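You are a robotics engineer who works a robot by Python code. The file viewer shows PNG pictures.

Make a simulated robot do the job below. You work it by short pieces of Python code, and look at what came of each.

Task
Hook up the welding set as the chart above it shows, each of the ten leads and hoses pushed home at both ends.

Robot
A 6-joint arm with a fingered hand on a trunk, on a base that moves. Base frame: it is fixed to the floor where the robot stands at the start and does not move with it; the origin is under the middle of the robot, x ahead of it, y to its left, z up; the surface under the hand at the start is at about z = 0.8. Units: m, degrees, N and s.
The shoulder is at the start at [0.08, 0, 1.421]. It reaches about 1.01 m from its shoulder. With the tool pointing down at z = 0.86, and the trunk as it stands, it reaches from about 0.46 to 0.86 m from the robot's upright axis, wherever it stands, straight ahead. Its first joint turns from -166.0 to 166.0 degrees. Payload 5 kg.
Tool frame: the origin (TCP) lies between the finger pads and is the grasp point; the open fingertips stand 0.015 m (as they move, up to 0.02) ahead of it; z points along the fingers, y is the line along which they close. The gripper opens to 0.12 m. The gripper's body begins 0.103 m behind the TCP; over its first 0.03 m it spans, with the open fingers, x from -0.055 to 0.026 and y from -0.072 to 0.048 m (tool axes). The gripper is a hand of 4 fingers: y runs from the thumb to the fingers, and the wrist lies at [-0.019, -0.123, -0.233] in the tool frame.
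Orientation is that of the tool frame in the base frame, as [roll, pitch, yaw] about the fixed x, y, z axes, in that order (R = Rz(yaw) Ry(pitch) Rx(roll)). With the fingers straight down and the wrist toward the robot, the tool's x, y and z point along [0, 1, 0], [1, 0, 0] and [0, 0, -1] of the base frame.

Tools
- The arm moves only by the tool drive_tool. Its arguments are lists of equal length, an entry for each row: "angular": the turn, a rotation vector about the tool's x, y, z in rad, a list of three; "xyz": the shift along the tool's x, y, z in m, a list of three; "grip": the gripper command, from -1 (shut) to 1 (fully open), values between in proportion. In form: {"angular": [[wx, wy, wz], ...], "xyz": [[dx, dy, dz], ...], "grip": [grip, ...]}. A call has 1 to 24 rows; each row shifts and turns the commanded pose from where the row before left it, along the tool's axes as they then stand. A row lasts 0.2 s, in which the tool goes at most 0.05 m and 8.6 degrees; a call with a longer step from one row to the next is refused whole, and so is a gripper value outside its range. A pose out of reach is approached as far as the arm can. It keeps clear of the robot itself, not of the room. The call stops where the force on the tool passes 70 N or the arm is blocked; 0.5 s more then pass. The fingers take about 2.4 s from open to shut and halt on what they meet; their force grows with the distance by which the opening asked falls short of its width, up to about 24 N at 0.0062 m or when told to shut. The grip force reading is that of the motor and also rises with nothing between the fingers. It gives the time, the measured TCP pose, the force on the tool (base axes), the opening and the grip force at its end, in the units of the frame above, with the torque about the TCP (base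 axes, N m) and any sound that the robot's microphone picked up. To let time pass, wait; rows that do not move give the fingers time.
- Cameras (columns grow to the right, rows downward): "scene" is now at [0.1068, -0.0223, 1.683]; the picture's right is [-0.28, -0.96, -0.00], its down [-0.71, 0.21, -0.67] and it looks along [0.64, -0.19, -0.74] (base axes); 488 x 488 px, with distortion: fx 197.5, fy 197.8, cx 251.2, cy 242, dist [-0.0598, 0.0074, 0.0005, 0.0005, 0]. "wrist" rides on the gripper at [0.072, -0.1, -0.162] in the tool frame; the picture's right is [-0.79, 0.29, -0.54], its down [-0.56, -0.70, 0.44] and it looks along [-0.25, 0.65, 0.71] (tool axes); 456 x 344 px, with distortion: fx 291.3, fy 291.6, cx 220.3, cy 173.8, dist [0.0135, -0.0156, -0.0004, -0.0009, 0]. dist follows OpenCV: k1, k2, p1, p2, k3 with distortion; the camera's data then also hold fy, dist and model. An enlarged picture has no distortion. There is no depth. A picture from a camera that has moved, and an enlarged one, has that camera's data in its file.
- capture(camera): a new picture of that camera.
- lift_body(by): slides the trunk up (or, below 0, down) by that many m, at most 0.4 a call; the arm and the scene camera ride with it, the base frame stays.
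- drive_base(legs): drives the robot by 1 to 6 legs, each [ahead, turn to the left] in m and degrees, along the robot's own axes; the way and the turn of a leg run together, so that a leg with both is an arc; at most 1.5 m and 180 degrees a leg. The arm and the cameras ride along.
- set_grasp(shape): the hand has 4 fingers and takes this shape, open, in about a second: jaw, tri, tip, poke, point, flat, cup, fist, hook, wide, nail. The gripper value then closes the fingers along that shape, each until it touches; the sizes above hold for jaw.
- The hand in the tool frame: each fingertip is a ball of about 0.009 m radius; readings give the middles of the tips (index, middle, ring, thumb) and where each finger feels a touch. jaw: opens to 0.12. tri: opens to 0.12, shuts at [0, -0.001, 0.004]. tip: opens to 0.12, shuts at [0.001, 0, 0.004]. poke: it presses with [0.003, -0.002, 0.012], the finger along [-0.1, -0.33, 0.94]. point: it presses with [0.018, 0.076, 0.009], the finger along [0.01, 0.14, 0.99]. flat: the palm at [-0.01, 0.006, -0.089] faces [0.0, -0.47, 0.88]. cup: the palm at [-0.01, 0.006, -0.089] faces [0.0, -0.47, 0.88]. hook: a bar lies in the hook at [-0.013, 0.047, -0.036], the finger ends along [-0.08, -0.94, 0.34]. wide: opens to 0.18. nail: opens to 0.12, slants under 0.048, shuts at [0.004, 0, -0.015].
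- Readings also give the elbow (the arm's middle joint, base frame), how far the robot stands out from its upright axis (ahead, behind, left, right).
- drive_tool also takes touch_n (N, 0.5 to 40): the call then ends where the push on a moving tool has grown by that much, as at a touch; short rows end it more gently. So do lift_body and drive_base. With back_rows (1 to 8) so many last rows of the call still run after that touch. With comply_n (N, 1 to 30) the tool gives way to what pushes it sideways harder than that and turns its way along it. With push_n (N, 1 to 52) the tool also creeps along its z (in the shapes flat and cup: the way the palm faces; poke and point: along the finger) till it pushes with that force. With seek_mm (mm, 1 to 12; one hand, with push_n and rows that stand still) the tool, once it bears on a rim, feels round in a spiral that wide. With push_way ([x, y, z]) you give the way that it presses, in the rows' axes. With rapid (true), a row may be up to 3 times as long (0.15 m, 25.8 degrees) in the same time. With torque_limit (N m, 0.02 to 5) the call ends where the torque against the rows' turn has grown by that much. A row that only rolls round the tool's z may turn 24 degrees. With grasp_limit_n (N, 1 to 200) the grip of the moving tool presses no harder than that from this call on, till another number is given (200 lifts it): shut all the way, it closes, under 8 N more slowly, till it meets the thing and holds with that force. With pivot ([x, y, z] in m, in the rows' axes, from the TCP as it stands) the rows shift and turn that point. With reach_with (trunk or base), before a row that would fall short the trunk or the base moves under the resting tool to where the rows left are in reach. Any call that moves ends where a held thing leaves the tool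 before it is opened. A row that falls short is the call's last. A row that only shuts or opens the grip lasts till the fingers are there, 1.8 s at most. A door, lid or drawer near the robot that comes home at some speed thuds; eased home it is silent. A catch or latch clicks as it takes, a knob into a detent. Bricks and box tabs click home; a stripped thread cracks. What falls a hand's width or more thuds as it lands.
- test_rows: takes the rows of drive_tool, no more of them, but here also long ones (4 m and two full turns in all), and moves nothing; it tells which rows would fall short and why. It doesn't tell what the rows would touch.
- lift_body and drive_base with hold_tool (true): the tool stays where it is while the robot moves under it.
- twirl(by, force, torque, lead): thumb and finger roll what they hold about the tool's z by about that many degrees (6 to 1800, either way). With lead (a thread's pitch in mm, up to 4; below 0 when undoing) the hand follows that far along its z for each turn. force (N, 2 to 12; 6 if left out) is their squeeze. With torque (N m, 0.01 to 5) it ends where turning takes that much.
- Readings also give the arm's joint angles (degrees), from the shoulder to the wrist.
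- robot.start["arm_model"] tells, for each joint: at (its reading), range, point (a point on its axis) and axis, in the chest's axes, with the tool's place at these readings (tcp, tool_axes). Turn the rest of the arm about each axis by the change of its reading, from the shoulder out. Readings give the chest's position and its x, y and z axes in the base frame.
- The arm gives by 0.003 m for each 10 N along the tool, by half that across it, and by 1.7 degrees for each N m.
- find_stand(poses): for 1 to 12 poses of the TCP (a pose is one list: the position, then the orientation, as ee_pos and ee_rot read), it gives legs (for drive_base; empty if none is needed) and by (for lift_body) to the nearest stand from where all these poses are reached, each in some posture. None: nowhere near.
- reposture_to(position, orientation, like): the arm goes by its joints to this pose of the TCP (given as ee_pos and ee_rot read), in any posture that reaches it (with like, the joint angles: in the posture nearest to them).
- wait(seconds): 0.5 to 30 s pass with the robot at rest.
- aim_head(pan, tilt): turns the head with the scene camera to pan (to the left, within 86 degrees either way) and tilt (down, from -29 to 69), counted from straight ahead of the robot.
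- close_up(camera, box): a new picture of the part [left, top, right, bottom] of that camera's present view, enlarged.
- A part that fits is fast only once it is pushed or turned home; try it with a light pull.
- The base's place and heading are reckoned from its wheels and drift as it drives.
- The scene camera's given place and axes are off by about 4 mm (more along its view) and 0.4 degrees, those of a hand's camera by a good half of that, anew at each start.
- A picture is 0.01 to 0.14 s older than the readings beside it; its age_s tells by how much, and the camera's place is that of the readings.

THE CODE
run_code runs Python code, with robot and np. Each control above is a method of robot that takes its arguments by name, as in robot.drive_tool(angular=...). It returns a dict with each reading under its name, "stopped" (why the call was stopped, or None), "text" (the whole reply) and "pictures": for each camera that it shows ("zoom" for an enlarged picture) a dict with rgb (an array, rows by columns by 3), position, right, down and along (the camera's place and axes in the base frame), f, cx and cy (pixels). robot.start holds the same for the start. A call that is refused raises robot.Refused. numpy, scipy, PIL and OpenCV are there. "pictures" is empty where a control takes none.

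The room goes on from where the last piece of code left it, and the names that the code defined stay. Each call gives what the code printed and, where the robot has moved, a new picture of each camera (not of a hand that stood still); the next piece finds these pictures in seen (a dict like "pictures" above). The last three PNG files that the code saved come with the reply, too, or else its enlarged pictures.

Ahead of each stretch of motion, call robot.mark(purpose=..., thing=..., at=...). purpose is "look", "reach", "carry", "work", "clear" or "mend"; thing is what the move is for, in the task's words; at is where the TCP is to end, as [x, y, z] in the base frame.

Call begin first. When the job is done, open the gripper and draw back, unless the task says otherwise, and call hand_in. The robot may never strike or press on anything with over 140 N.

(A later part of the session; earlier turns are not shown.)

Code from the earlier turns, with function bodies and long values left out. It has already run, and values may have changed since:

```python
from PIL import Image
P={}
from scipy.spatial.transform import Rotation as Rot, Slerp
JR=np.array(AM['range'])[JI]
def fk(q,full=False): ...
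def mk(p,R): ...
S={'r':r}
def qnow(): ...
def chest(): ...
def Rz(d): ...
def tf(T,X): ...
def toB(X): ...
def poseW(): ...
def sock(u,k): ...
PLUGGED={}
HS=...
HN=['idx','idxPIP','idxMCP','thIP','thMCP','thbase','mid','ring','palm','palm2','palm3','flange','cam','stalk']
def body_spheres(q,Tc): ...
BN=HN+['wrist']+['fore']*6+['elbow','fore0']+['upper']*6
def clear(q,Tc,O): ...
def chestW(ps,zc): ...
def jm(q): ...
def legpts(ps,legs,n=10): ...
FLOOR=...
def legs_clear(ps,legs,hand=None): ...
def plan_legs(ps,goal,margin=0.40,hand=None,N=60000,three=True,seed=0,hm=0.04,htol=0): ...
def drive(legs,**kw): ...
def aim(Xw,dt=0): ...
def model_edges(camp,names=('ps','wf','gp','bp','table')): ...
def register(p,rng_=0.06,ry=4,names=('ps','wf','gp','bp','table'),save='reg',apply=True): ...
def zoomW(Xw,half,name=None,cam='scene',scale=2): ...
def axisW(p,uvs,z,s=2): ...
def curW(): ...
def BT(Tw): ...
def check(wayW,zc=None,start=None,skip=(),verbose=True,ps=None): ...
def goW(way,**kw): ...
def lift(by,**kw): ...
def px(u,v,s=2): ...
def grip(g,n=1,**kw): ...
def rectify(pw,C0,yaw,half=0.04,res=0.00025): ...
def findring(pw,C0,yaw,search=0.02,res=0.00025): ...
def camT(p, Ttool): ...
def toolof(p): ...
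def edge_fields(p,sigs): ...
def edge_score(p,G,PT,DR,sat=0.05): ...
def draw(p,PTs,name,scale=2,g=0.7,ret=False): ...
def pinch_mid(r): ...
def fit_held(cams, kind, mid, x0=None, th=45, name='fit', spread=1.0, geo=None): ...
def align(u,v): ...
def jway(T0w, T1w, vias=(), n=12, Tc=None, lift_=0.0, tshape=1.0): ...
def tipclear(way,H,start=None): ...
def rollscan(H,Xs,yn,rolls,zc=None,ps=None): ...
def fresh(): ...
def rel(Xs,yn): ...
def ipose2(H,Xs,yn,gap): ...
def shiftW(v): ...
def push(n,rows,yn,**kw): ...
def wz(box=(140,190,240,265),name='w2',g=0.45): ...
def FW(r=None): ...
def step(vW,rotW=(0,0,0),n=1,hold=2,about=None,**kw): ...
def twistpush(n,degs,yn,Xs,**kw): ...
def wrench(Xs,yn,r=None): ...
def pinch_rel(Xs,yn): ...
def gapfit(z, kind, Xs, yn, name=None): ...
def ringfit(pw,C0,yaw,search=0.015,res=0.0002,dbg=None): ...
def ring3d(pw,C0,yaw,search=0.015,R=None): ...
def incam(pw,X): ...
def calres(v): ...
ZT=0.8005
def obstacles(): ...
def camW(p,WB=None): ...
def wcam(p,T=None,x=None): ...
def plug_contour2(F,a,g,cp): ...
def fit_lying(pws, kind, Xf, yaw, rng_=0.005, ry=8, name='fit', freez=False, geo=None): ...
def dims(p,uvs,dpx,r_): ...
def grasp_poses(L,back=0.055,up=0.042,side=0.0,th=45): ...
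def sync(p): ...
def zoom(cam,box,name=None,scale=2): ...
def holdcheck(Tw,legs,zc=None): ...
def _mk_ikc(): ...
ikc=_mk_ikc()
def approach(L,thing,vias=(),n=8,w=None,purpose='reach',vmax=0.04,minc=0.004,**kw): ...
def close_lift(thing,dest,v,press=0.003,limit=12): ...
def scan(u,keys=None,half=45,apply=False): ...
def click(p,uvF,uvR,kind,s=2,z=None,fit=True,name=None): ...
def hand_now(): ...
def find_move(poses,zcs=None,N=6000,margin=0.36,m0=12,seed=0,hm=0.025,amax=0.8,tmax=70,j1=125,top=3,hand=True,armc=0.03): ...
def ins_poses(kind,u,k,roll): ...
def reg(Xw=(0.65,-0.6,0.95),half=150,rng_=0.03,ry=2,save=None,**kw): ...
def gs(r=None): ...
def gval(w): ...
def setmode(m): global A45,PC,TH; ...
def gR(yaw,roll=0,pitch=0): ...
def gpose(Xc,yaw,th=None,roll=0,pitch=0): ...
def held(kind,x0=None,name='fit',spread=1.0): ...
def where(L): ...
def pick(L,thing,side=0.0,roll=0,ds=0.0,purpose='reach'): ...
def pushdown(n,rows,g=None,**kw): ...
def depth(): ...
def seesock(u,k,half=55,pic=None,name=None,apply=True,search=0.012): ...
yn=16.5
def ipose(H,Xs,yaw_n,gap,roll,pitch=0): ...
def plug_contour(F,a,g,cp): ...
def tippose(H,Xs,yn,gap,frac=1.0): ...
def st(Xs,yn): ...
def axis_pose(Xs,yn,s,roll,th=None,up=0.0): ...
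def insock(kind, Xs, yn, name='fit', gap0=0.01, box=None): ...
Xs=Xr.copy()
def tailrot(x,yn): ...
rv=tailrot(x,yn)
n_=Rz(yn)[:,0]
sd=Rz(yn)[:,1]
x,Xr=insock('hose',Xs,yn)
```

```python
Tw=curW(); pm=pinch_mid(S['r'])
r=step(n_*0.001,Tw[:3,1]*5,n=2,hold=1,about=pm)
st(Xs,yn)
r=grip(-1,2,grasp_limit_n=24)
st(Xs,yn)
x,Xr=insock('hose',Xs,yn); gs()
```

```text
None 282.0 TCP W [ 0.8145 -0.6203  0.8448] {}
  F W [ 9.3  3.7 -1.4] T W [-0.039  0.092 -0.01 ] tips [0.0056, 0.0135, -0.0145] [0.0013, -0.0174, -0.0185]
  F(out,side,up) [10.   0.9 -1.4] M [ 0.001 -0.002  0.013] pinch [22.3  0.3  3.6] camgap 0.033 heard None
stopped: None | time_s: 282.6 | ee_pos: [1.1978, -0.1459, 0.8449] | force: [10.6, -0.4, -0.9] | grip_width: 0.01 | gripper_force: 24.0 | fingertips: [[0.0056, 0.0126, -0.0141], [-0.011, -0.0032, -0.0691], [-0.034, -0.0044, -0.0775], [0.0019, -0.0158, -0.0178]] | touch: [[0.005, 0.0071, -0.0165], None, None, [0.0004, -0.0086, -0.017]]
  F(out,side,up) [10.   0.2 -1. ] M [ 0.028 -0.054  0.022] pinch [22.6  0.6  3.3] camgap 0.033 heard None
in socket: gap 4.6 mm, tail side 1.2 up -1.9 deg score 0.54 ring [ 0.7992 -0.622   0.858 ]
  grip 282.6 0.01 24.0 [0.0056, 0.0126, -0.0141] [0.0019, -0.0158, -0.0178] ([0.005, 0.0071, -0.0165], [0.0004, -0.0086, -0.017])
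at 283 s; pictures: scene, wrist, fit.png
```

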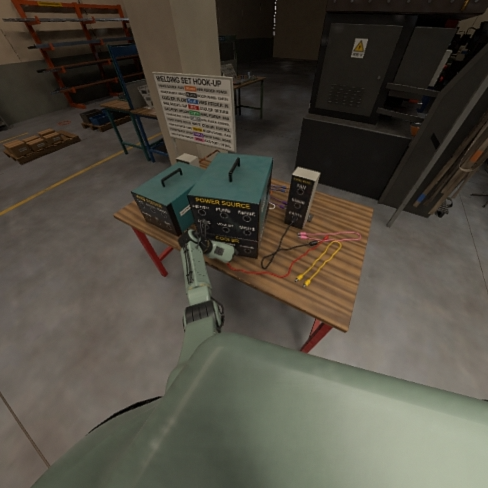

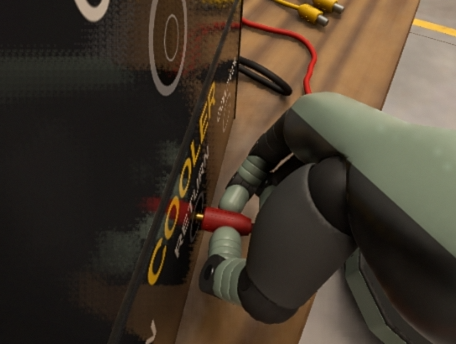

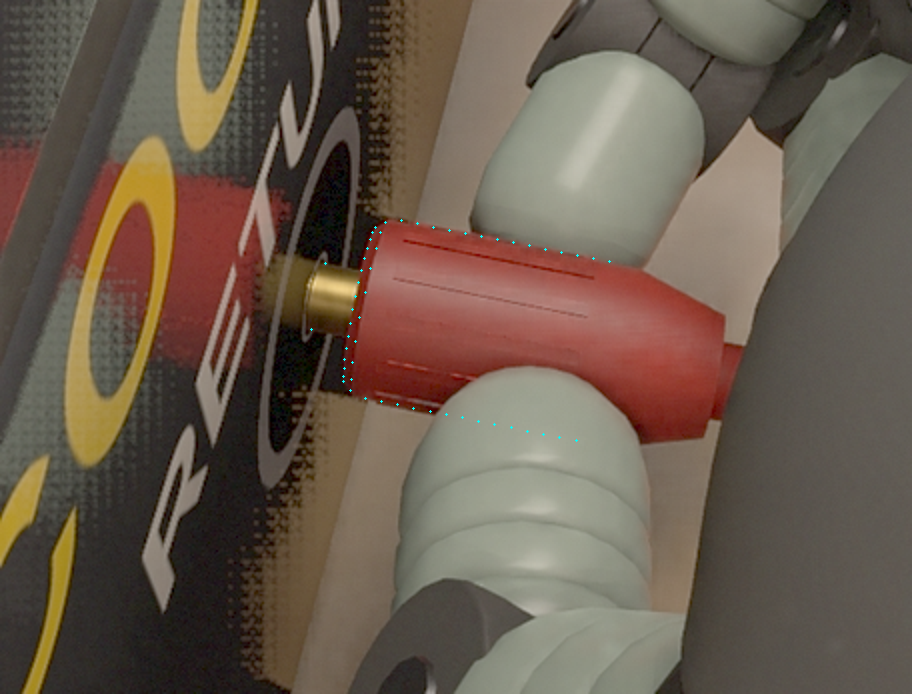

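```python
r=step(-n_*0.008,n=2,hold=2)
st(Xs,yn)
x,Xr=insock('hose',Xs,yn,gap0=0.002); gs()
```

```text
None 283.5 TCP W [ 0.812  -0.6224  0.8433] {}
  F W [20.6  7.  -1. ] T W [-0.083  0.225 -0.07 ] tips [0.0049, 0.0126, -0.0156] [-0.0002, -0.0161, -0.0183]
  F(out,side,up) [21.7  0.9 -1. ] M [-0.001 -0.051 -0.01 ] pinch [20.3 -1.   1.2] camgap 0.030 heard None
in socket: gap 4.2 mm, tail side 2.1 up -2.2 deg score 0.55 ring [ 0.7982 -0.6223  0.8579]
  grip 283.5 0.0105 23.4 [0.0049, 0.0126, -0.0156] [-0.0002, -0.0161, -0.0183] ([0.0045, 0.007, -0.0157], [-0.0004, -0.0086, -0.0174])
at 284 s; pictures: scene, wrist, fit.png
```

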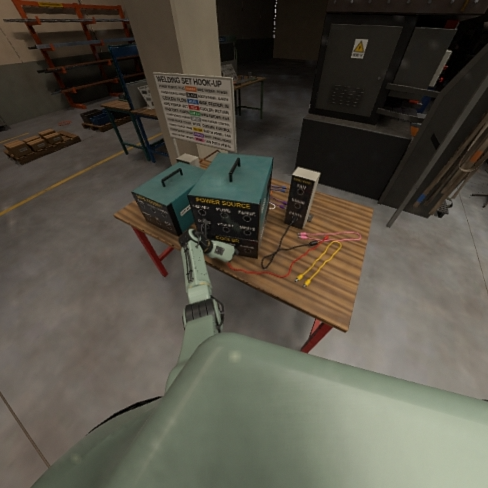

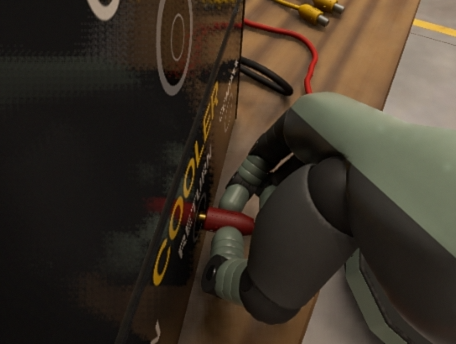

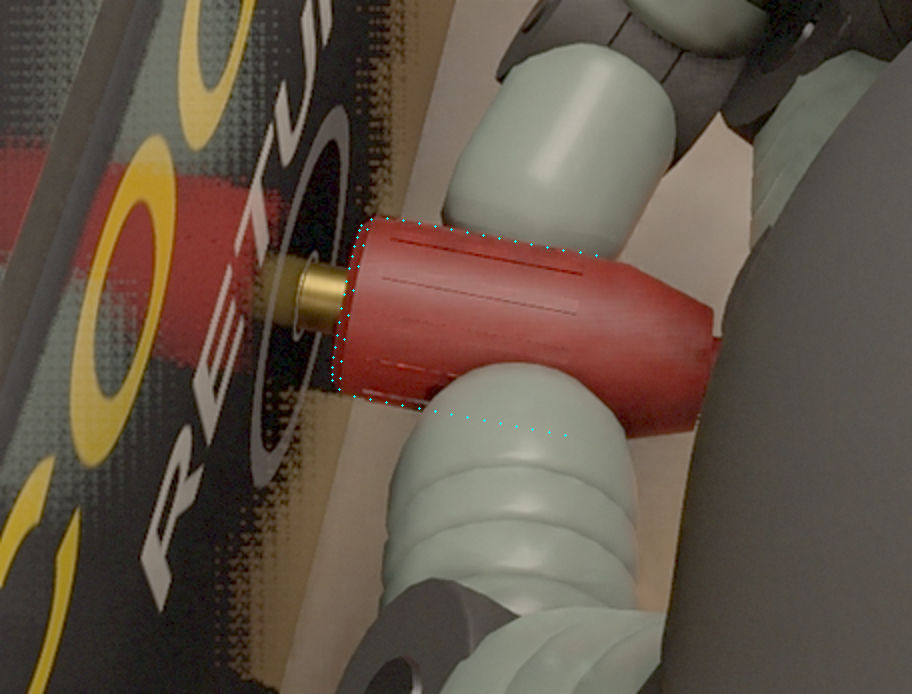

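```python
r=twistpush(22,[4,4,-4,-4,0,0],yn,Xs)
st(Xs,yn)
x,Xr=insock('hose',Xs,yn,gap0=0.002); gs()
```

```text
None 285.0 TCP W [ 0.8085 -0.623   0.8447] {'heard': 'snap'}
  F W [18.2  5.3 -0.3] T W [-0.082  0.171 -0.1  ] tips [0.0049, 0.0126, -0.0156] [-0.0002, -0.0161, -0.0183]
  F(out,side,up) [19.  -0.1 -0.3] M [-0.031 -0.047 -0.067] pinch [16.6 -0.3  2.8] camgap 0.027 heard snap
in socket: gap 0.6 mm, tail side 0.9 up 0.2 deg score 0.52 ring [ 0.7991 -0.6226  0.8579]
  grip 285.0 0.0105 23.7 [0.0049, 0.0126, -0.0156] [-0.0002, -0.0161, -0.0183] ([0.005, 0.0074, -0.0163], [-0.0001, -0.0086, -0.017])
at 285 s; pictures: scene, wrist, fit.png
```

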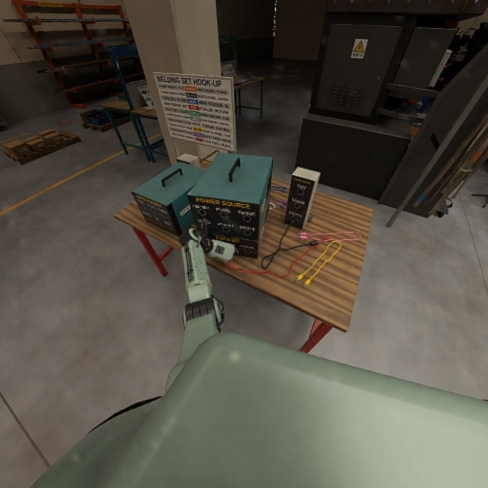

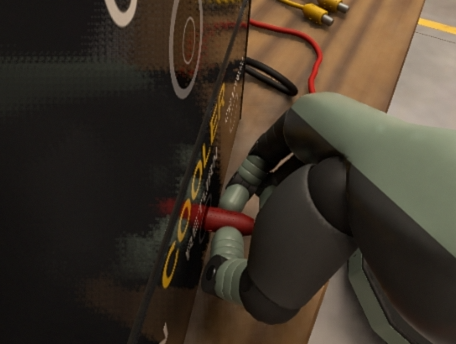

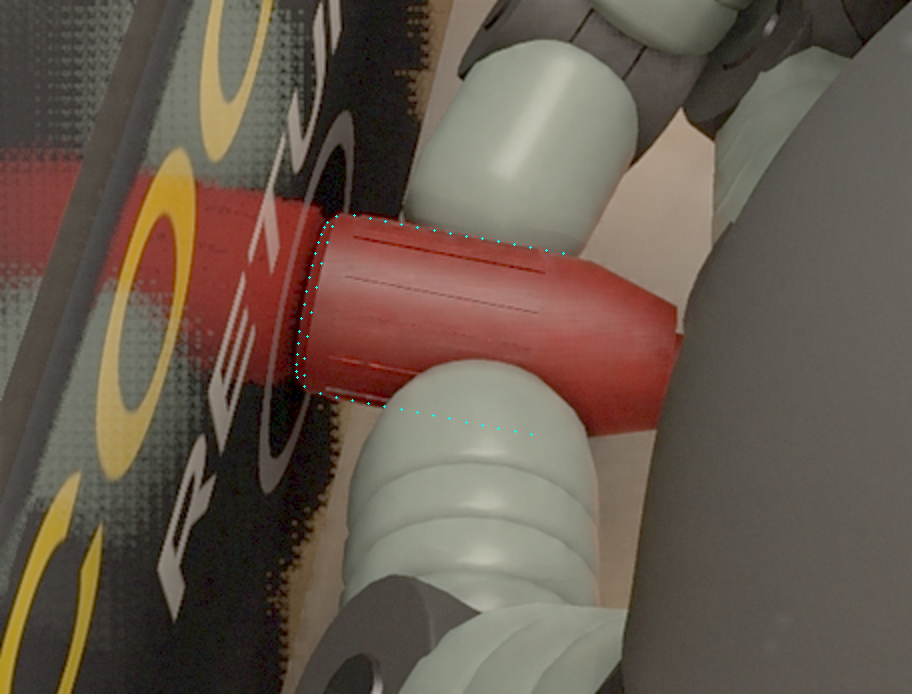

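```python
r=step(n_*0.0135,n=2,hold=2)
st(Xs,yn)
x,Xr=insock('hose',Xs,yn,gap0=0.002); gs()
```

```text
None 285.9 TCP W [ 0.8104 -0.6225  0.8444] {}
  F W [-5.2 -0.3 -2.7] T W [ 0.025 -0.087  0.03 ] tips [0.0047, 0.0125, -0.0147] [0.0008, -0.0159, -0.0171]
  F(out,side,up) [-5.1  1.2 -2.7] M [0.02  0.007 0.035] pinch [17.1 -0.3  3.2] camgap 0.028 heard None
in socket: gap 0.6 mm, tail side 0.7 up 0.7 deg score 0.54 ring [ 0.7983 -0.6243  0.8593]
  grip 285.9 0.009 23.9 [0.0047, 0.0125, -0.0147] [0.0008, -0.0159, -0.0171] ([0.0053, 0.0077, -0.0162], [0.0025, -0.0093, -0.0169])
at 286 s; pictures: scene, wrist, fit.png
```

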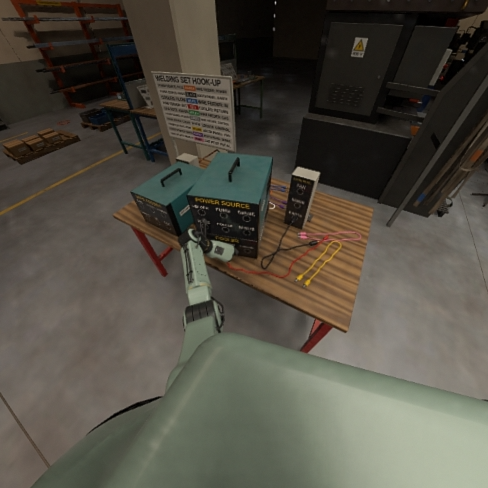

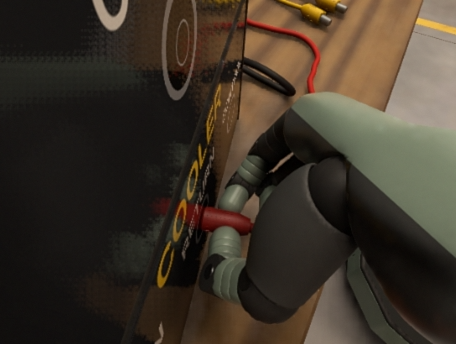

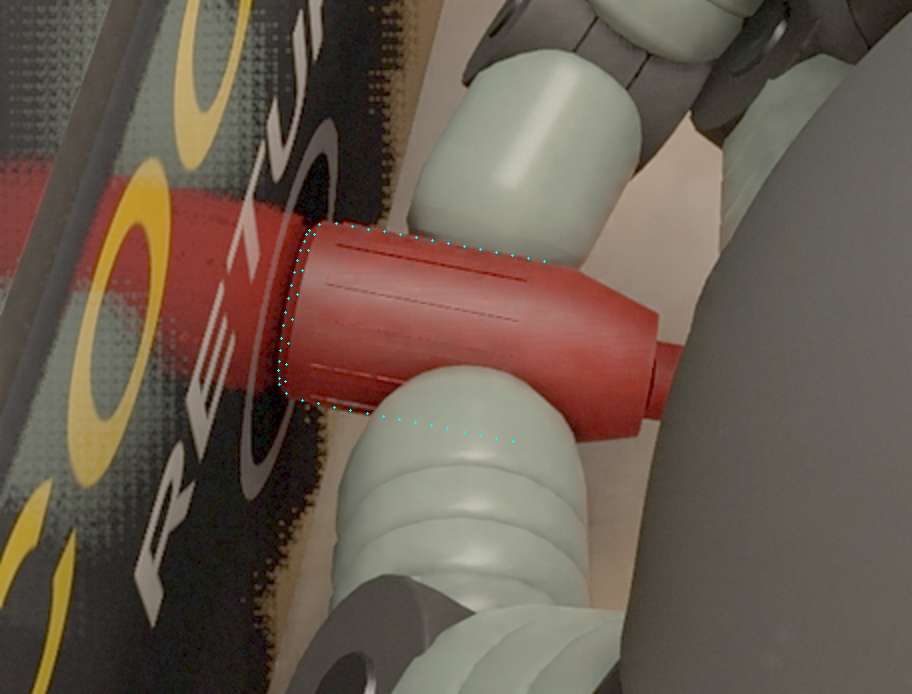

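```python
PLUGGED['ps RETURN']=(sock('ps','RETURN'),16.5)
print(PLUGGED)
z=zoomW([0.58,-0.27,0.8],60,'s1',cam='scene')
z=zoomW([0.45,-0.25,0.8],30,'s2',cam='scene')
```

```text
{'bp EARTH': (array([ 0.4346, -0.4045,  0.8684]), 0.0), 'ps RETURN': (array([ 0.7987, -0.6309,  0.8588]), 16.5)}
at 286 s; pictures: s1.png, s2.png
```

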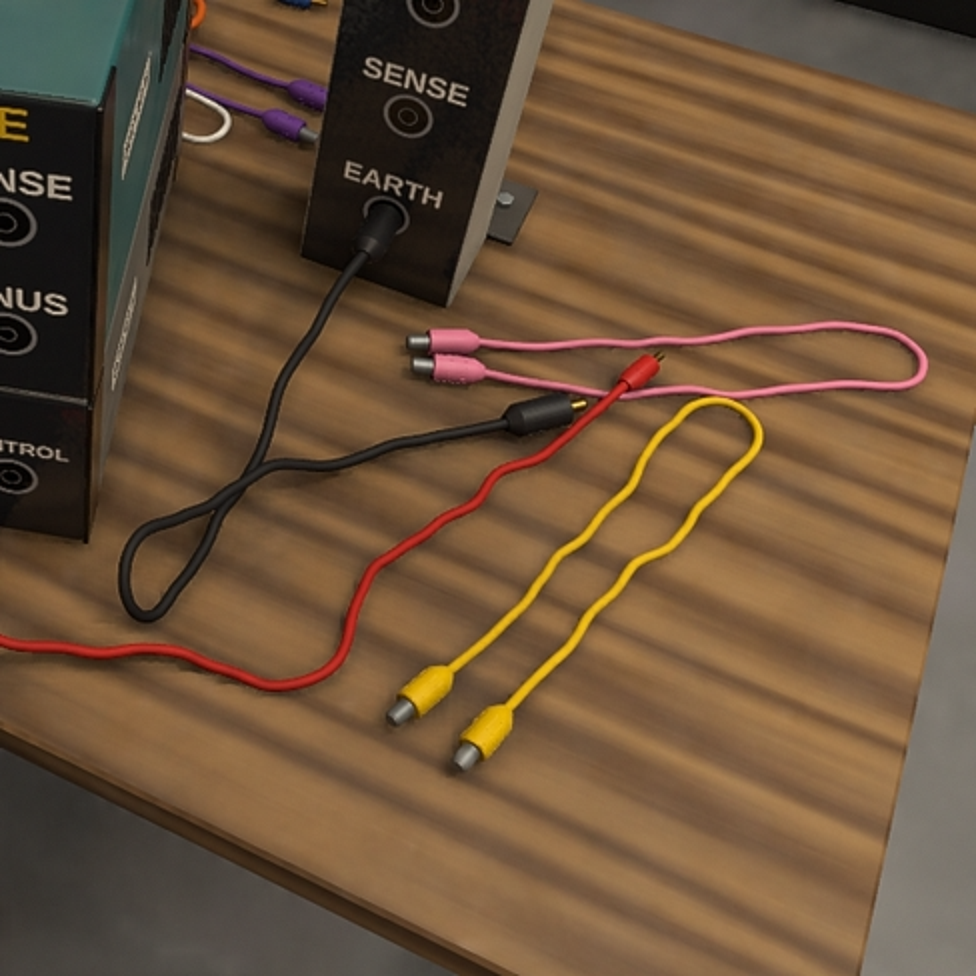

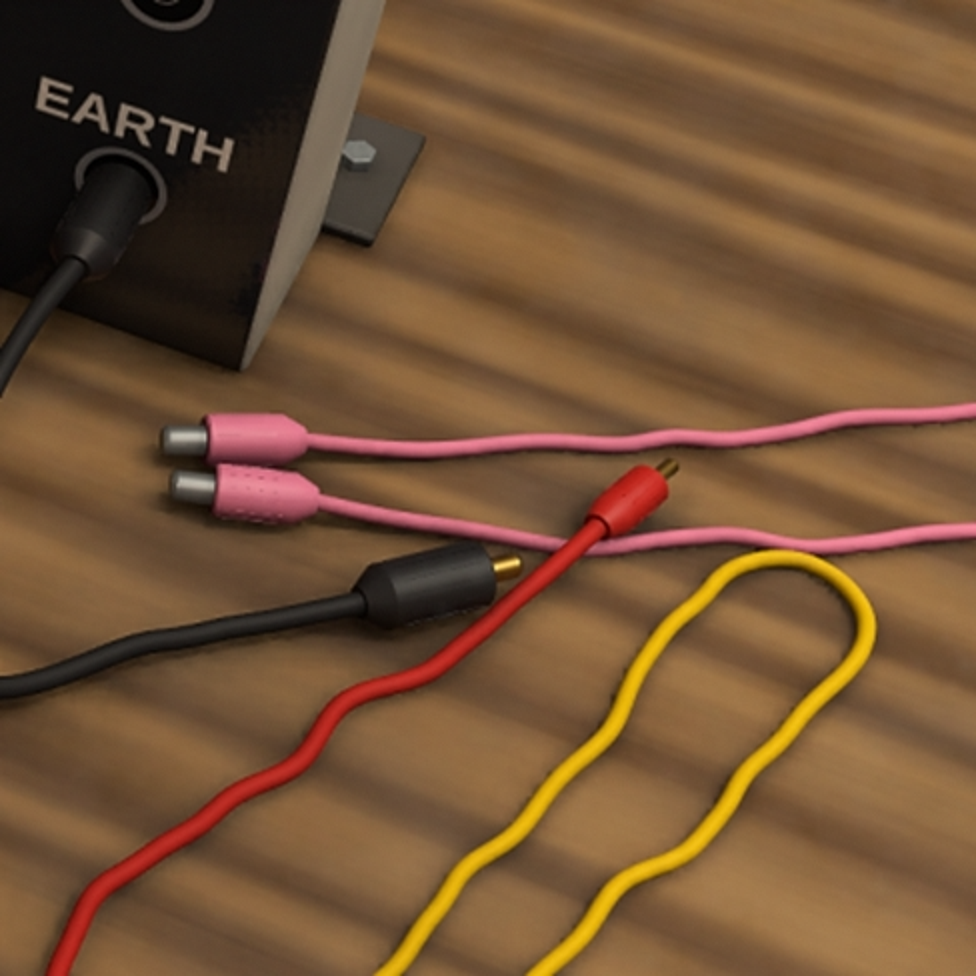

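```python
L=click(P['s2'],(655,478),(605,518),'hose',name='fit')
pw=camW(P['s2'])
pk=axisW(P['s2'],[(560,545),(640,543),(720,538),(600,443),(660,437),(720,437)],ZT+0.003,s=2)
print((Rz(-L['yaw'])@(pk-L['F']).T).T.round(4))
G,Tp=grasp_poses(L)
for zc in (1.373,1.3,1.2,1.1):
    q=ikc(np.linalg.inv(chestW(poseW(),zc))@G); print(zc,None if q is None else q.round(0),jm(q))
print(poseW(), S['r']['chest position'])
print(HS)
```

```text
lying F [ 0.4243 -0.1976  0.8085] yaw 159.1 shift [ 4.  -1.2 -0.1] score 0.60
[[-0.0438  0.0046 -0.005 ]
 [-0.0213 -0.0132 -0.005 ]
 [ 0.0024 -0.0302 -0.005 ]
 [ 0.0085  0.0255 -0.005 ]
 [ 0.0278  0.0131 -0.005 ]
 [ 0.0445 -0.0011 -0.005 ]]
1.373 None -99
1.3 None -99
1.2 None -99
1.1 None -99
[  1.3623  -0.145  -77.2202] [1.8866, 0.0782, 1.3737]
[[ 0.003  0.043 -0.02   0.011]
 [ 0.006  0.055 -0.045  0.012]
 [ 0.012  0.035 -0.085  0.017]
 [ 0.002 -0.039 -0.03   0.012]
 [ 0.005 -0.047 -0.07   0.018]
 [ 0.005 -0.04  -0.11   0.024]
 [-0.014  0.03  -0.04   0.012]
 [-0.036  0.028 -0.05   0.012]
 [-0.015  0.01  -0.1    0.04 ]
 [-0.04   0.02  -0.09   0.02 ]
 [-0.015 -0.03  -0.125  0.042]
 [-0.019 -0.08  -0.177  0.047]
 [ 0.074 -0.105 -0.167  0.019]
 [ 0.03  -0.09  -0.17   0.015]]
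at 286 s; pictures: fit.png
```

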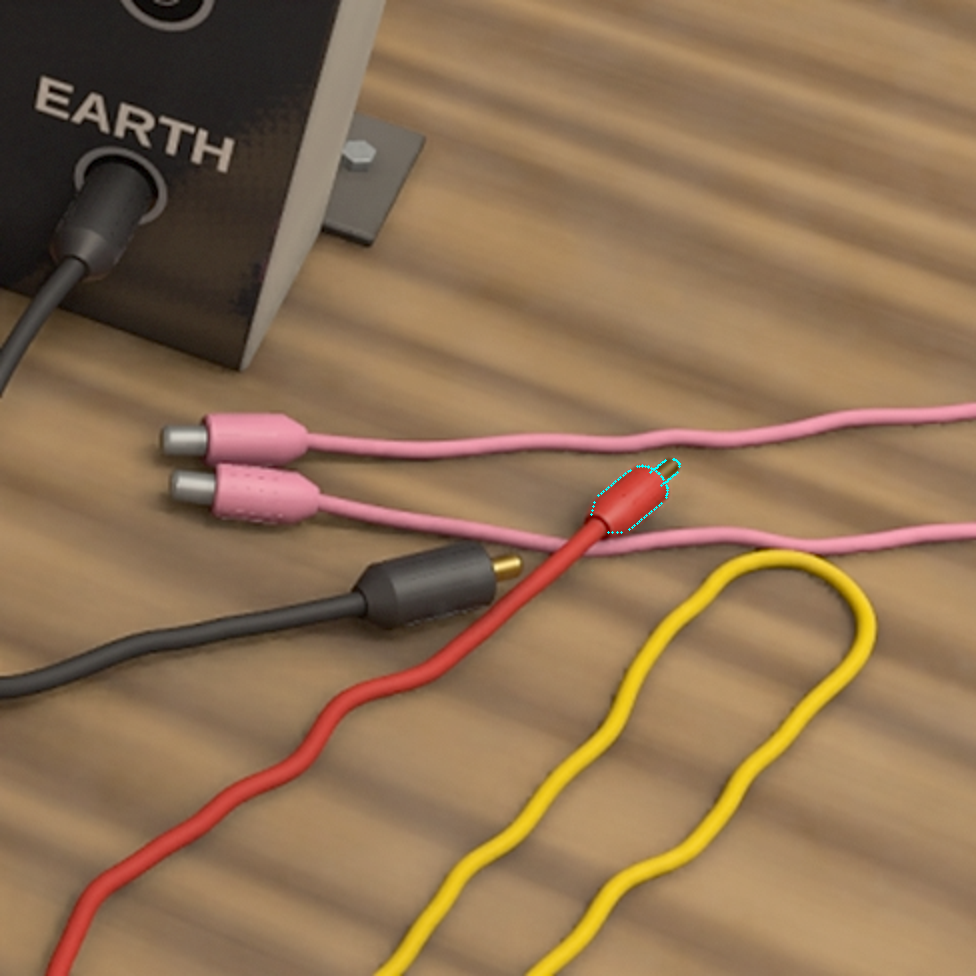

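```python
print(FLOOR)
o=find_move([G,Tp],zcs=[1.3,1.2,1.1],N=3000,hand=False,m0=8)
```

```text
{'table': {'c': array([ 0.45 , -0.745,  0.   ]), 'h': array([0.45 , 0.745, 1.   ]), 'yaw': 0.0}, 'pillar': {'c': array([-0.57, -1.95,  1.  ]), 'h': array([0.43, 0.35, 2.  ]), 'yaw': 0.0}, 'rack': {'c': array([-1.275,  1.   ,  1.   ]), 'h': array([0.325, 0.6  , 2.   ]), 'yaw': 0.0}, 'cab': {'c': array([-1.94, -0.25,  1.  ]), 'h': array([0.56, 1.25, 2.  ]), 'yaw': 0.0}}
at 286 s; pictures: none, as the robot has not moved
```

```python
for zc in (1.373,1.25,1.1):
  for d in (1.255,1.3):
    row=[]
    for l in (-0.5,-0.4,-0.3,-0.2,-0.1,0,0.1):
        q=ikc(np.linalg.inv(chestW([d,l,-90],zc))@G); row.append('  --- ' if q is None else '%4.0f/%3.0f'%(jm(q),q[3]))
    print(zc,d,row)
print(JR)
```

```text
1.373 1.255 ['  --- ', '  --- ', '  --- ', '  --- ', '  --- ', '  --- ', '  --- ']
1.373 1.3 ['  --- ', '  --- ', '  --- ', '  --- ', '  --- ', '  --- ', '  --- ']
1.25 1.255 ['  --- ', '  --- ', '  --- ', '  --- ', '  --- ', '  --- ', '  --- ']
1.25 1.3 ['  --- ', '  --- ', '  --- ', '  --- ', '  --- ', '  --- ', '  --- ']
1.1 1.255 ['  --- ', '  --- ', '  14/-46', '   8/-47', '  --- ', '  --- ', '  --- ']
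1.1 1.3 ['  --- ', '  --- ', '  --- ', '  --- ', '  --- ', '  --- ', '  --- ']
[[-164.  164.]
 [ -66.  124.]
 [   2.  147.]
 [-164.  164.]
 [-115.  115.]
 [-172.  172.]]
at 286 s; pictures: none, as the robot has not moved
```

```python
rp=axisW(P['s1'],[(620,388),(585,420),(540,458),(500,472),(478,500),(440,523),(378,563),(358,600),(345,648),(320,675),(280,685),(220,668),(160,650),(60,650),(0,640)],ZT+0.0035,s=2)
print(rp.round(3))
yp=axisW(P['s1'],[(700,402),(650,445),(625,495),(560,555),(520,610),(455,668),(400,712)],ZT+0.003,s=2); print(yp.round(3))
bp_=axisW(P['s1'],[(580,405),(510,422),(400,443),(330,463),(260,470),(140,535),(125,590),(150,615)],ZT+0.004,s=2); print(bp_.round(3))
for d in (0.5,0.55,0.6,0.65):
    Gx=gpose([d,-0.25,ZT+0.011],168)
    print(d,[(zc,(lambda q:None if q is None else (round(jm(q)),q.round(0).tolist()))(ikc(np.linalg.inv(chestW(poseW(),zc))@Gx))) for zc in (1.373,1.25)])
```

```text
Traceback (most recent call last):
  File "code124", line 2, in <module>
    print(rp.round(3))
          ^^^^^^^^
AttributeError: 'list' object has no attribute 'round'. Did you mean: 'count'?
at 286 s; pictures: none, as the robot has not moved
```

```python
rp=np.array(rp); print(rp.round(3))
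yp=np.array(axisW(P['s1'],[(700,402),(650,445),(625,495),(560,555),(520,610),(455,668),(400,712)],ZT+0.003,s=2)); print(yp.round(3))
bp_=np.array(axisW(P['s1'],[(580,405),(510,422),(400,443),(330,463),(260,470),(140,535),(125,590),(150,615)],ZT+0.004,s=2)); print(bp_.round(3))
for d in (0.5,0.55,0.6,0.65):
    Gx=gpose([d,-0.25,ZT+0.011],168)
    print(d,[(zc,(lambda q:None if q is None else (round(jm(q)),q.round(0).tolist()))(ikc(np.linalg.inv(chestW(poseW(),zc))@Gx))) for zc in (1.373,1.25)])
```

```text
[[ 0.453 -0.21   0.804]
 [ 0.495 -0.224  0.804]
 [ 0.543 -0.241  0.804]
 [ 0.569 -0.261  0.804]
 [ 0.599 -0.267  0.804]
 [ 0.63  -0.283  0.804]
 [ 0.68  -0.307  0.804]
 [ 0.713 -0.308  0.804]
 [ 0.751 -0.302  0.804]
 [ 0.777 -0.308  0.804]
 [ 0.795 -0.327  0.804]
 [ 0.802 -0.364  0.804]
 [ 0.808 -0.402  0.804]
 [ 0.838 -0.457  0.804]
 [ 0.85  -0.493  0.804]]
[[ 0.438 -0.157  0.804]
 [ 0.495 -0.178  0.804]
 [ 0.547 -0.181  0.804]
 [ 0.616 -0.205  0.804]
 [ 0.671 -0.215  0.804]
 [ 0.731 -0.237  0.804]
 [ 0.777 -0.256  0.804]]
[[ 0.483 -0.231  0.804]
 [ 0.522 -0.269  0.805]
 [ 0.578 -0.33   0.804]
 [ 0.618 -0.366  0.804]
 [ 0.646 -0.405  0.804]
 [ 0.735 -0.452  0.804]
 [ 0.779 -0.441  0.804]
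 [ 0.788 -0.419  0.804]]
0.5 [(1.373, None), (1.25, None)]
0.55 [(1.373, None), (1.25, None)]
0.6 [(1.373, None), (1.25, (13, [88.0, 57.0, 27.0, -48.0, -79.0, 135.0]))]
0.65 [(1.373, None), (1.25, (25, [87.0, 43.0, 55.0, -47.0, -90.0, 126.0]))]
at 286 s; pictures: none, as the robot has not moved
```

```python
def release(yn,thing,w=0.028,out=0.004):
    robot.mark(purpose='clear',thing=thing,at=toB(curW()[:3,3]+Rz(yn)[:,0]*0.04+[0,0,0.05]).tolist())
    S['grip']=gval(w); R=curW()[:3,:3]
    r=robot.drive_tool(angular=[[0,0,0]]*2,xyz=[(R.T@Rz(yn)[:,0]*-out*0).tolist(),[0,0,0]],grip=[S['grip']]*2); S['r']=r; gs(r); return r
Gc=gpose([0.632,-0.284,ZT+0.011],156)
Tpc=Gc.copy(); Tpc[:3,3]+=[0.03,-0.01,0.04]
dz=0.135
Th=Tpc.copy(); Th[2,3]+=dz
T1=shiftW(n_*0.025+[0,0,0.04])
way=[T1]+jway(T1,Th,vias=[(0.90,-0.52,0.95),(0.85,-0.36,0.99)],n=10)
ck=check(way,skip=('plug ps RETURN',)); check([Gc],zc=1.373-dz,start=Tpc)
```

```text
joint margin -1 [  64.   27.   92.  -49. -116.  124.] clear -0.047 ('ps', 'wrist') max step 8 end q [  83.   52.   45.  -48. -101.  137.]
unreachable at [ 0.6277 -0.281   0.7961]
at 286 s; pictures: none, as the robot has not moved
```

```python
z=zoom('wrist',[296,224,456,344],'w2',scale=2)
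print(list(P.keys()))
print(robot.start['stands out'])
for h in (-90,-110,-130):
  for zc in (1.2,1.1):
    row=[]
    for l in (-0.45,-0.35,-0.25,-0.15):
        q=ikc(np.linalg.inv(chestW([1.27,l,h],zc))@G); row.append('  --- ' if q is None else '%4.0f/%3.0f'%(jm(q),q[2]))
    print(h,zc,row)
```

```text
['start', 'l1', 'l2', 'l3', 'left', 'back2', 'back2w', 'b1', 'b2', 'b3', 'end', 'e1', 'e2', 'e3', 'front', 'chart', 'ps', 'wf', 'bp', 'fl', 'startw', 'hand', 'base', 'bk', 's1', 'w1', 'w0', 'w2', 's_ps', 's_wf', 's_bp', 'wr', 's2']
[0.737, 0.296, 0.338, 0.381]
-90 1.2 ['  --- ', '  --- ', '  --- ', '  --- ']
-90 1.1 ['  --- ', '  --- ', '  --- ', '  --- ']
-110 1.2 ['  --- ', '  --- ', '  --- ', '  --- ']
-110 1.1 ['   7/ 21', '  23/ 37', '  24/ 38', '  13/ 27']
-130 1.2 ['  12/ 26', '  24/ 38', '  24/ 38', '  11/ 25']
-130 1.1 ['  30/ 44', '  25/ 51', '  20/ 50', '  17/ 43']
at 286 s; pictures: w2.png
```

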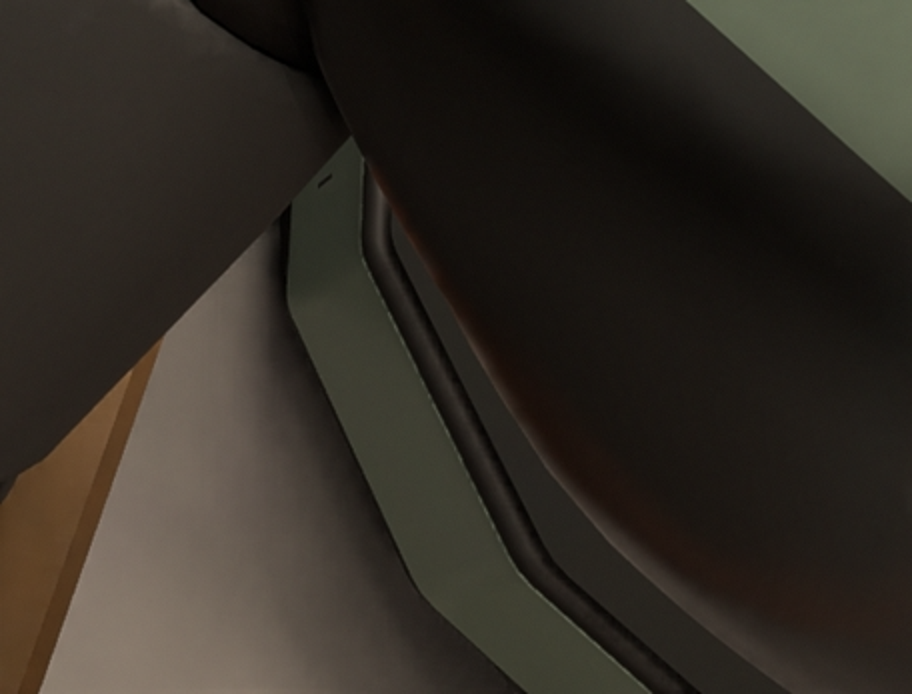

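```python
for k in ('base','hand','fl'):
    p=P[k]; Image.fromarray(p['rgb']).resize((p['rgb'].shape[1]*2,p['rgb'].shape[0]*2),Image.BICUBIC).save('v_'+k+'.png')
```

```text
at 286 s; pictures: v_base.png, v_hand.png, v_fl.png
```

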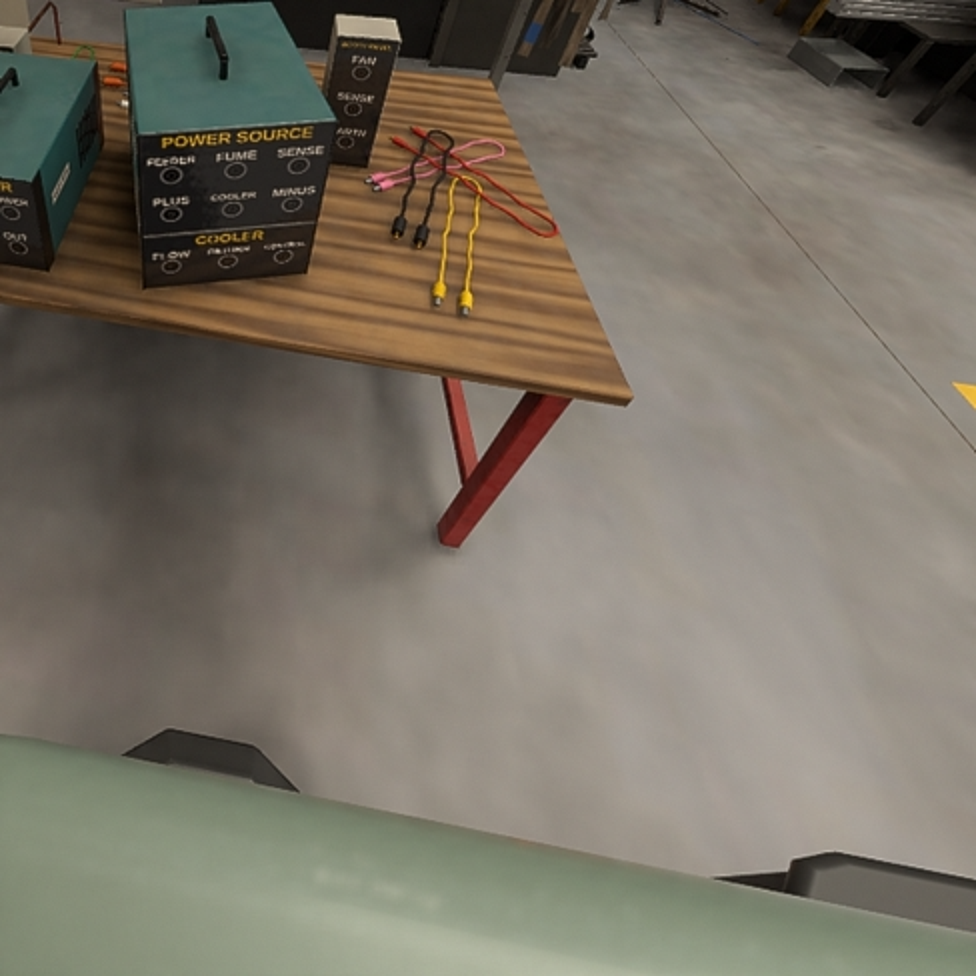

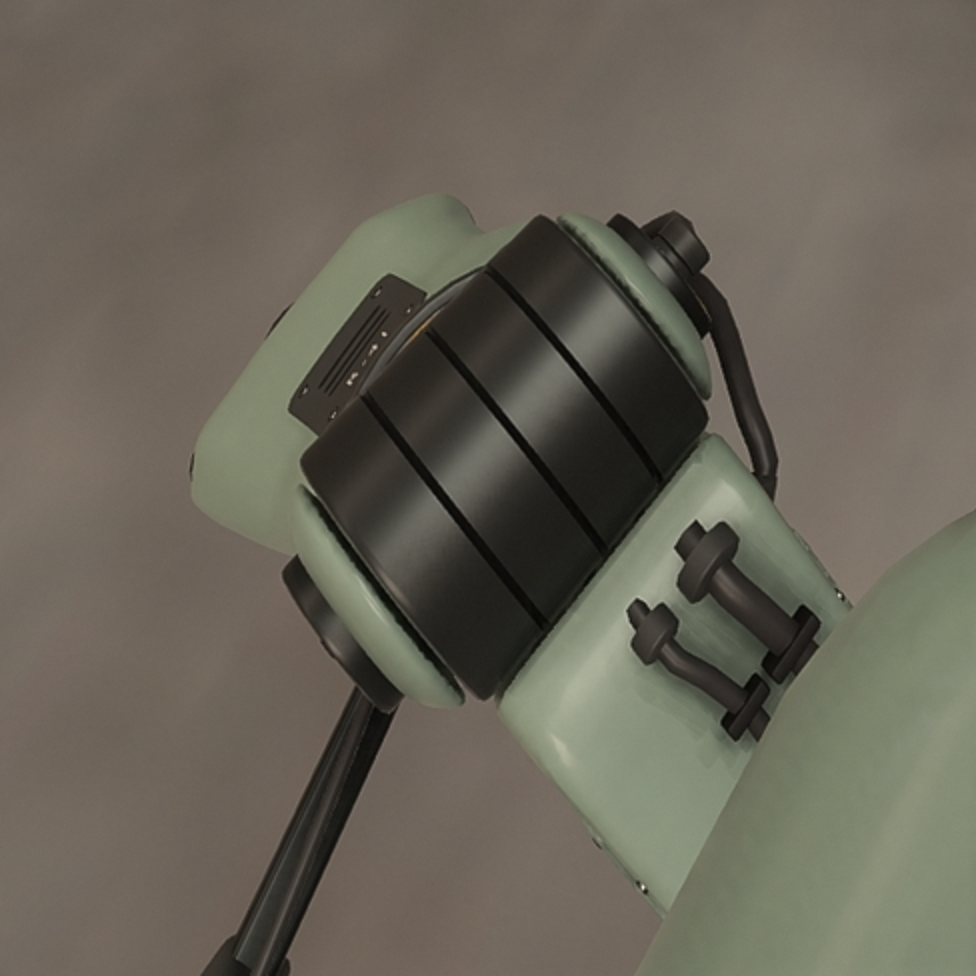

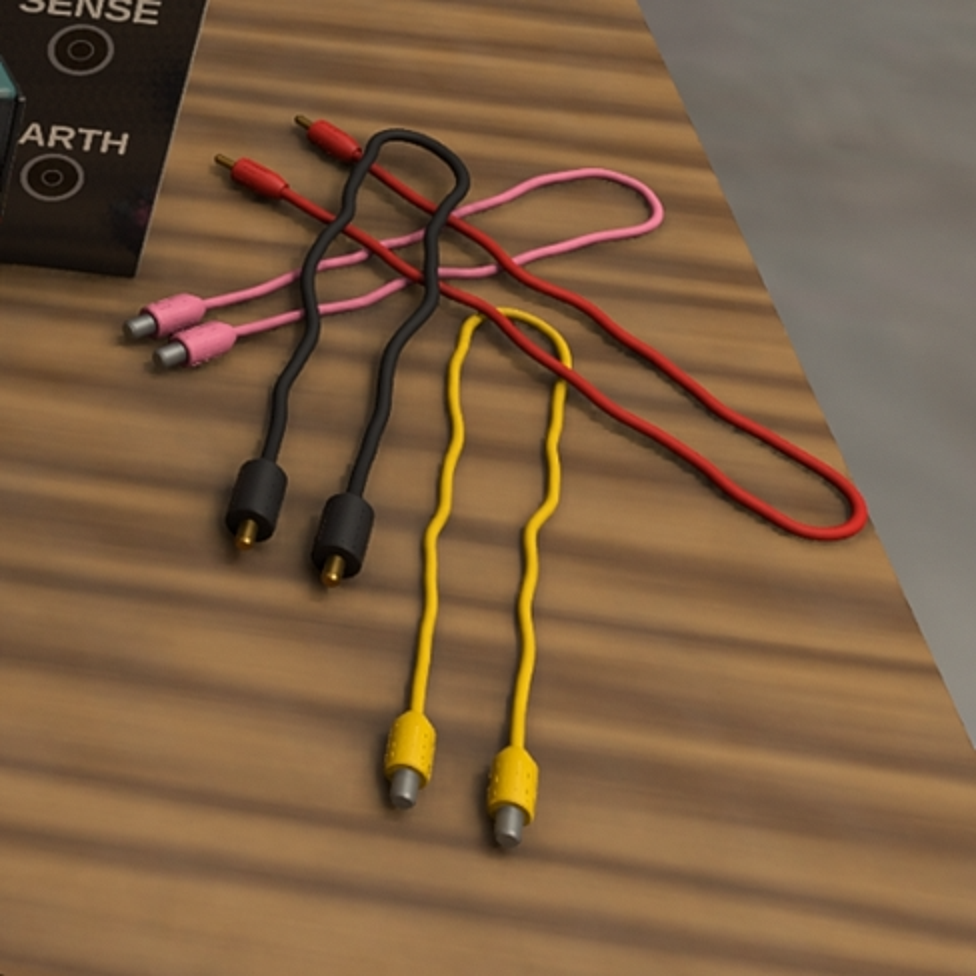

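```python
O=obstacles()
for ps in ([1.275,-0.30,-125],[1.275,-0.33,-130],[1.28,-0.28,-135]):
  for zc in (1.2,1.15):
    Tc=chestW(ps,zc); o=[]
    for T in (G,Tp):
        q=ikc(np.linalg.inv(Tc)@T)
        o.append('--' if q is None else f"{q.round(0)} m{jm(q):.0f} c{clear(q,Tc,O)[3][:,len(HN):].min():.3f} {clear(q,Tc,O)[:3]}")
    print(ps,zc,o)
print(HN,BN)
```

```text
[1.275, -0.3, -125] 1.2 ["[ 55.  59.  31. -46. -80. 126.] m17 c0.017 (np.float64(0.0034209080874406765), 'table', 'idx')", "[ 53.  47.  62. -46. -94. 114.] m21 c0.058 (np.float64(0.024499596331342157), 'bp', 'cam')"]
[1.275, -0.3, -125] 1.15 ["[ 55.  58.  41. -46. -86. 120.] m27 c0.017 (np.float64(0.0034196605416127006), 'table', 'idx')", "[ 53.  49.  66. -47. -98. 109.] m17 c0.038 (np.float64(0.02449782513617618), 'bp', 'cam')"]
[1.275, -0.33, -130] 1.2 ["[ 52.  57.  35. -46. -79. 123.] m21 c0.017 (np.float64(0.0034233122108670126), 'table', 'idx')", "[ 51.  46.  64. -45. -93. 111.] m22 c0.051 (np.float64(0.024488363534199736), 'bp', 'cam')"]
[1.275, -0.33, -130] 1.15 ["[ 52.  57.  44. -45. -85. 117.] m30 c0.017 (np.float64(0.0034223947977331075), 'table', 'idx')", "[ 51.  48.  68. -46. -98. 107.] m17 c0.033 (np.float64(0.024486574956859606), 'bp', 'cam')"]
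[1.28, -0.28, -135] 1.2 ["[ 43.  57.  35. -47. -83. 126.] m21 c0.017 (np.float64(0.003427357017161358), 'table', 'idx')", "[ 41.  46.  64. -47. -96. 115.] m19 c0.066 (np.float64(0.024474660443649928), 'bp', 'cam')"]
[1.28, -0.28, -135] 1.15 ["[ 43.  57.  44. -46. -89. 120.] m26 c0.017 (np.float64(0.0034262043856433493), 'table', 'idx')", "[  41.   49.   68.  -47. -101.  110.] m14 c0.034 (np.float64(0.024472178659357084), 'bp', 'cam')"]
['idx', 'idxPIP', 'idxMCP', 'thIP', 'thMCP', 'thbase', 'mid', 'ring', 'palm', 'palm2', 'palm3', 'flange', 'cam', 'stalk'] ['idx', 'idxPIP', 'idxMCP', 'thIP', 'thMCP', 'thbase', 'mid', 'ring', 'palm', 'palm2', 'palm3', 'flange', 'cam', 'stalk', 'wrist', 'fore', 'fore', 'fore', 'fore', 'fore', 'fore', 'elbow', 'fore0', 'upper', 'upper', 'upper', 'upper', 'upper', 'upper']
at 286 s; pictures: none, as the robot has not moved
```

```python
Tc=S['WB']@chest()
def qpose(q,Tc=None): return (S['WB']@chest() if Tc is None else Tc)@fk(np.array(q,float))
def hand_at(q,zc=None):
    Tc=mk([0,0,S['r']['chest position'][2] if zc is None else zc],np.eye(3)); X,R=body_spheres(q,Tc); i=[0,3,7,8,11,12,14,17,21]
    return np.vstack([X[i],tf(Tc@fk(q),np.zeros((1,3)))]),np.r_[R[i],0.03]
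print(qnow().round(0))
for qq in ([70,15,90,-42,-100,120],[75,20,95,-45,-102,115],[80,25,95,-45,-102,115]):
    Tq=qpose(qq); print(qq,Tq[:3,3].round(3),plan_legs(poseW(),[1.275,-0.31,-127],margin=0.36,hand=hand_at(np.array(qq,float)),hm=0.03,htol=4,N=20000))
```

```text
[ 55.  37.  56. -39. -89. 138.]
[70, 15, 90, -42, -100, 120] [ 0.853 -0.38   0.833] None
[75, 20, 95, -45, -102, 115] [ 0.801 -0.345  0.917] ([[-0.0, -33.1], [0.187, -15.1]], np.float64(0.69), array([   1.275 ,   -0.31  , -125.4371]))
[80, 25, 95, -45, -102, 115] [ 0.758 -0.309  0.969] ([[-0.0, -33.1], [0.187, -15.1]], np.float64(0.69), array([   1.275 ,   -0.31  , -125.4371]))
at 286 s; pictures: none, as the robot has not moved
```

```python
legs=[[0,-33],[0.187,-16]]
for qq in ([56,15,100,-42,-100,120],[58,20,100,-42,-100,118],[60,25,100,-42,-102,115],[62,28,95,-42,-102,115],[56,10,105,-42,-100,120],[65,25,95,-42,-100,115]):
    qq=np.array(qq,float); Tq=qpose(qq); pe=legpts(poseW(),legs,1)[-1]
    print(qq,Tq[:3,3].round(3),'now c %.3f'%clear(qq,Tc,O)[0],np.round(legs_clear(poseW(),legs,hand_at(qq)),3),'after',qpose(qq,chestW(pe,1.19))[:3,3].round(3))
```

```text
[  56.   15.  100.  -42. -100.  120.] [ 0.891 -0.519  0.902] now c 0.097 [0.374 0.061] after [ 0.684 -0.197  0.719]
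[  58.   20.  100.  -42. -100.  118.] [ 0.854 -0.53   0.951] now c 0.080 [0.374 0.03 ] after [ 0.652 -0.176  0.768]
[  60.   25.  100.  -42. -102.  115.] [ 0.826 -0.53   0.997] now c 0.054 [0.374 0.007] after [ 0.632 -0.155  0.814]
[  62.   28.   95.  -42. -102.  115.] [ 0.803 -0.522  0.994] now c 0.035 [ 0.374 -0.004] after [ 0.624 -0.132  0.811]
[  56.   10.  105.  -42. -100.  120.] [ 0.914 -0.494  0.891] now c 0.092 [0.374 0.061] after [ 0.717 -0.198  0.708]
[  65.   25.   95.  -42. -100.  115.] [ 0.798 -0.483  0.966] now c 0.043 [0.374 0.012] after [ 0.649 -0.103  0.783]
at 286 s; pictures: none, as the robot has not moved
```

```python
qq=np.array([56,16,101,-42,-100,120.]); Tq=qpose(qq)
T1=shiftW(n_*0.02+[0,0,0.035])
way=[T1]+jway(T1,Tq,n=4)
ck=check(way,skip=('plug ps RETURN',))
if ck and ck[0]>3 and ck[1]>0:
    robot.mark(purpose='clear',thing='red hose plug',at=toB(Tq[:3,3]).tolist())
    r=step(-n_*0.003,n=1,hold=0) if False else None
    S['grip']=gval(0.028)
    r=robot.drive_tool(angular=[[0,0,0]]*2,xyz=[[0,0,0]]*2,grip=[S['grip']]*2); S['r']=r; gs(r); FW(r)
    r=goW(way,vmax=0.035)
    z=zoomW(Xs,45,'s1',cam='scene')
```

```text
joint margin 15 [  56.   16.  101.  -42. -100.  120.] clear 0.016 ('ps', 'cam') max step 7 end q [  56.   16.  101.  -42. -100.  120.]
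  grip 288.7 0.0296 0.0 [0.0039, 0.0242, -0.0158] [0.0027, -0.0245, -0.0155] None
  F W [ 0.2 -0.7  1.3] T W [ 0.089 -0.082 -0.03 ] tips [0.0039, 0.0242, -0.0158] [0.0027, -0.0245, -0.0155]
stopped: None | time_s: 290.4 | ee_pos: [1.3021, -0.0842, 0.9159] | ee_rot: [-168.3, -36.1, 168.2] | force: [-0.7, 0.3, -0.4] | torque: [0.01, -0.03, -0.03] | grip_width: 0.0292 | gripper_force: 0.0 | joint angles: [56.0, 15.2, 0.0, 101.4, -41.9, -99.4, 120.7] | robot x, y, heading: [1.8868, 0.0813, -99.8] | stands out: [0.405, 0.296, 0.338, 0.558]
  err mm [ 3.1665  1.8606 -2.9135] deg 0.39
at 290 s; pictures: scene, wrist, s1.png
```

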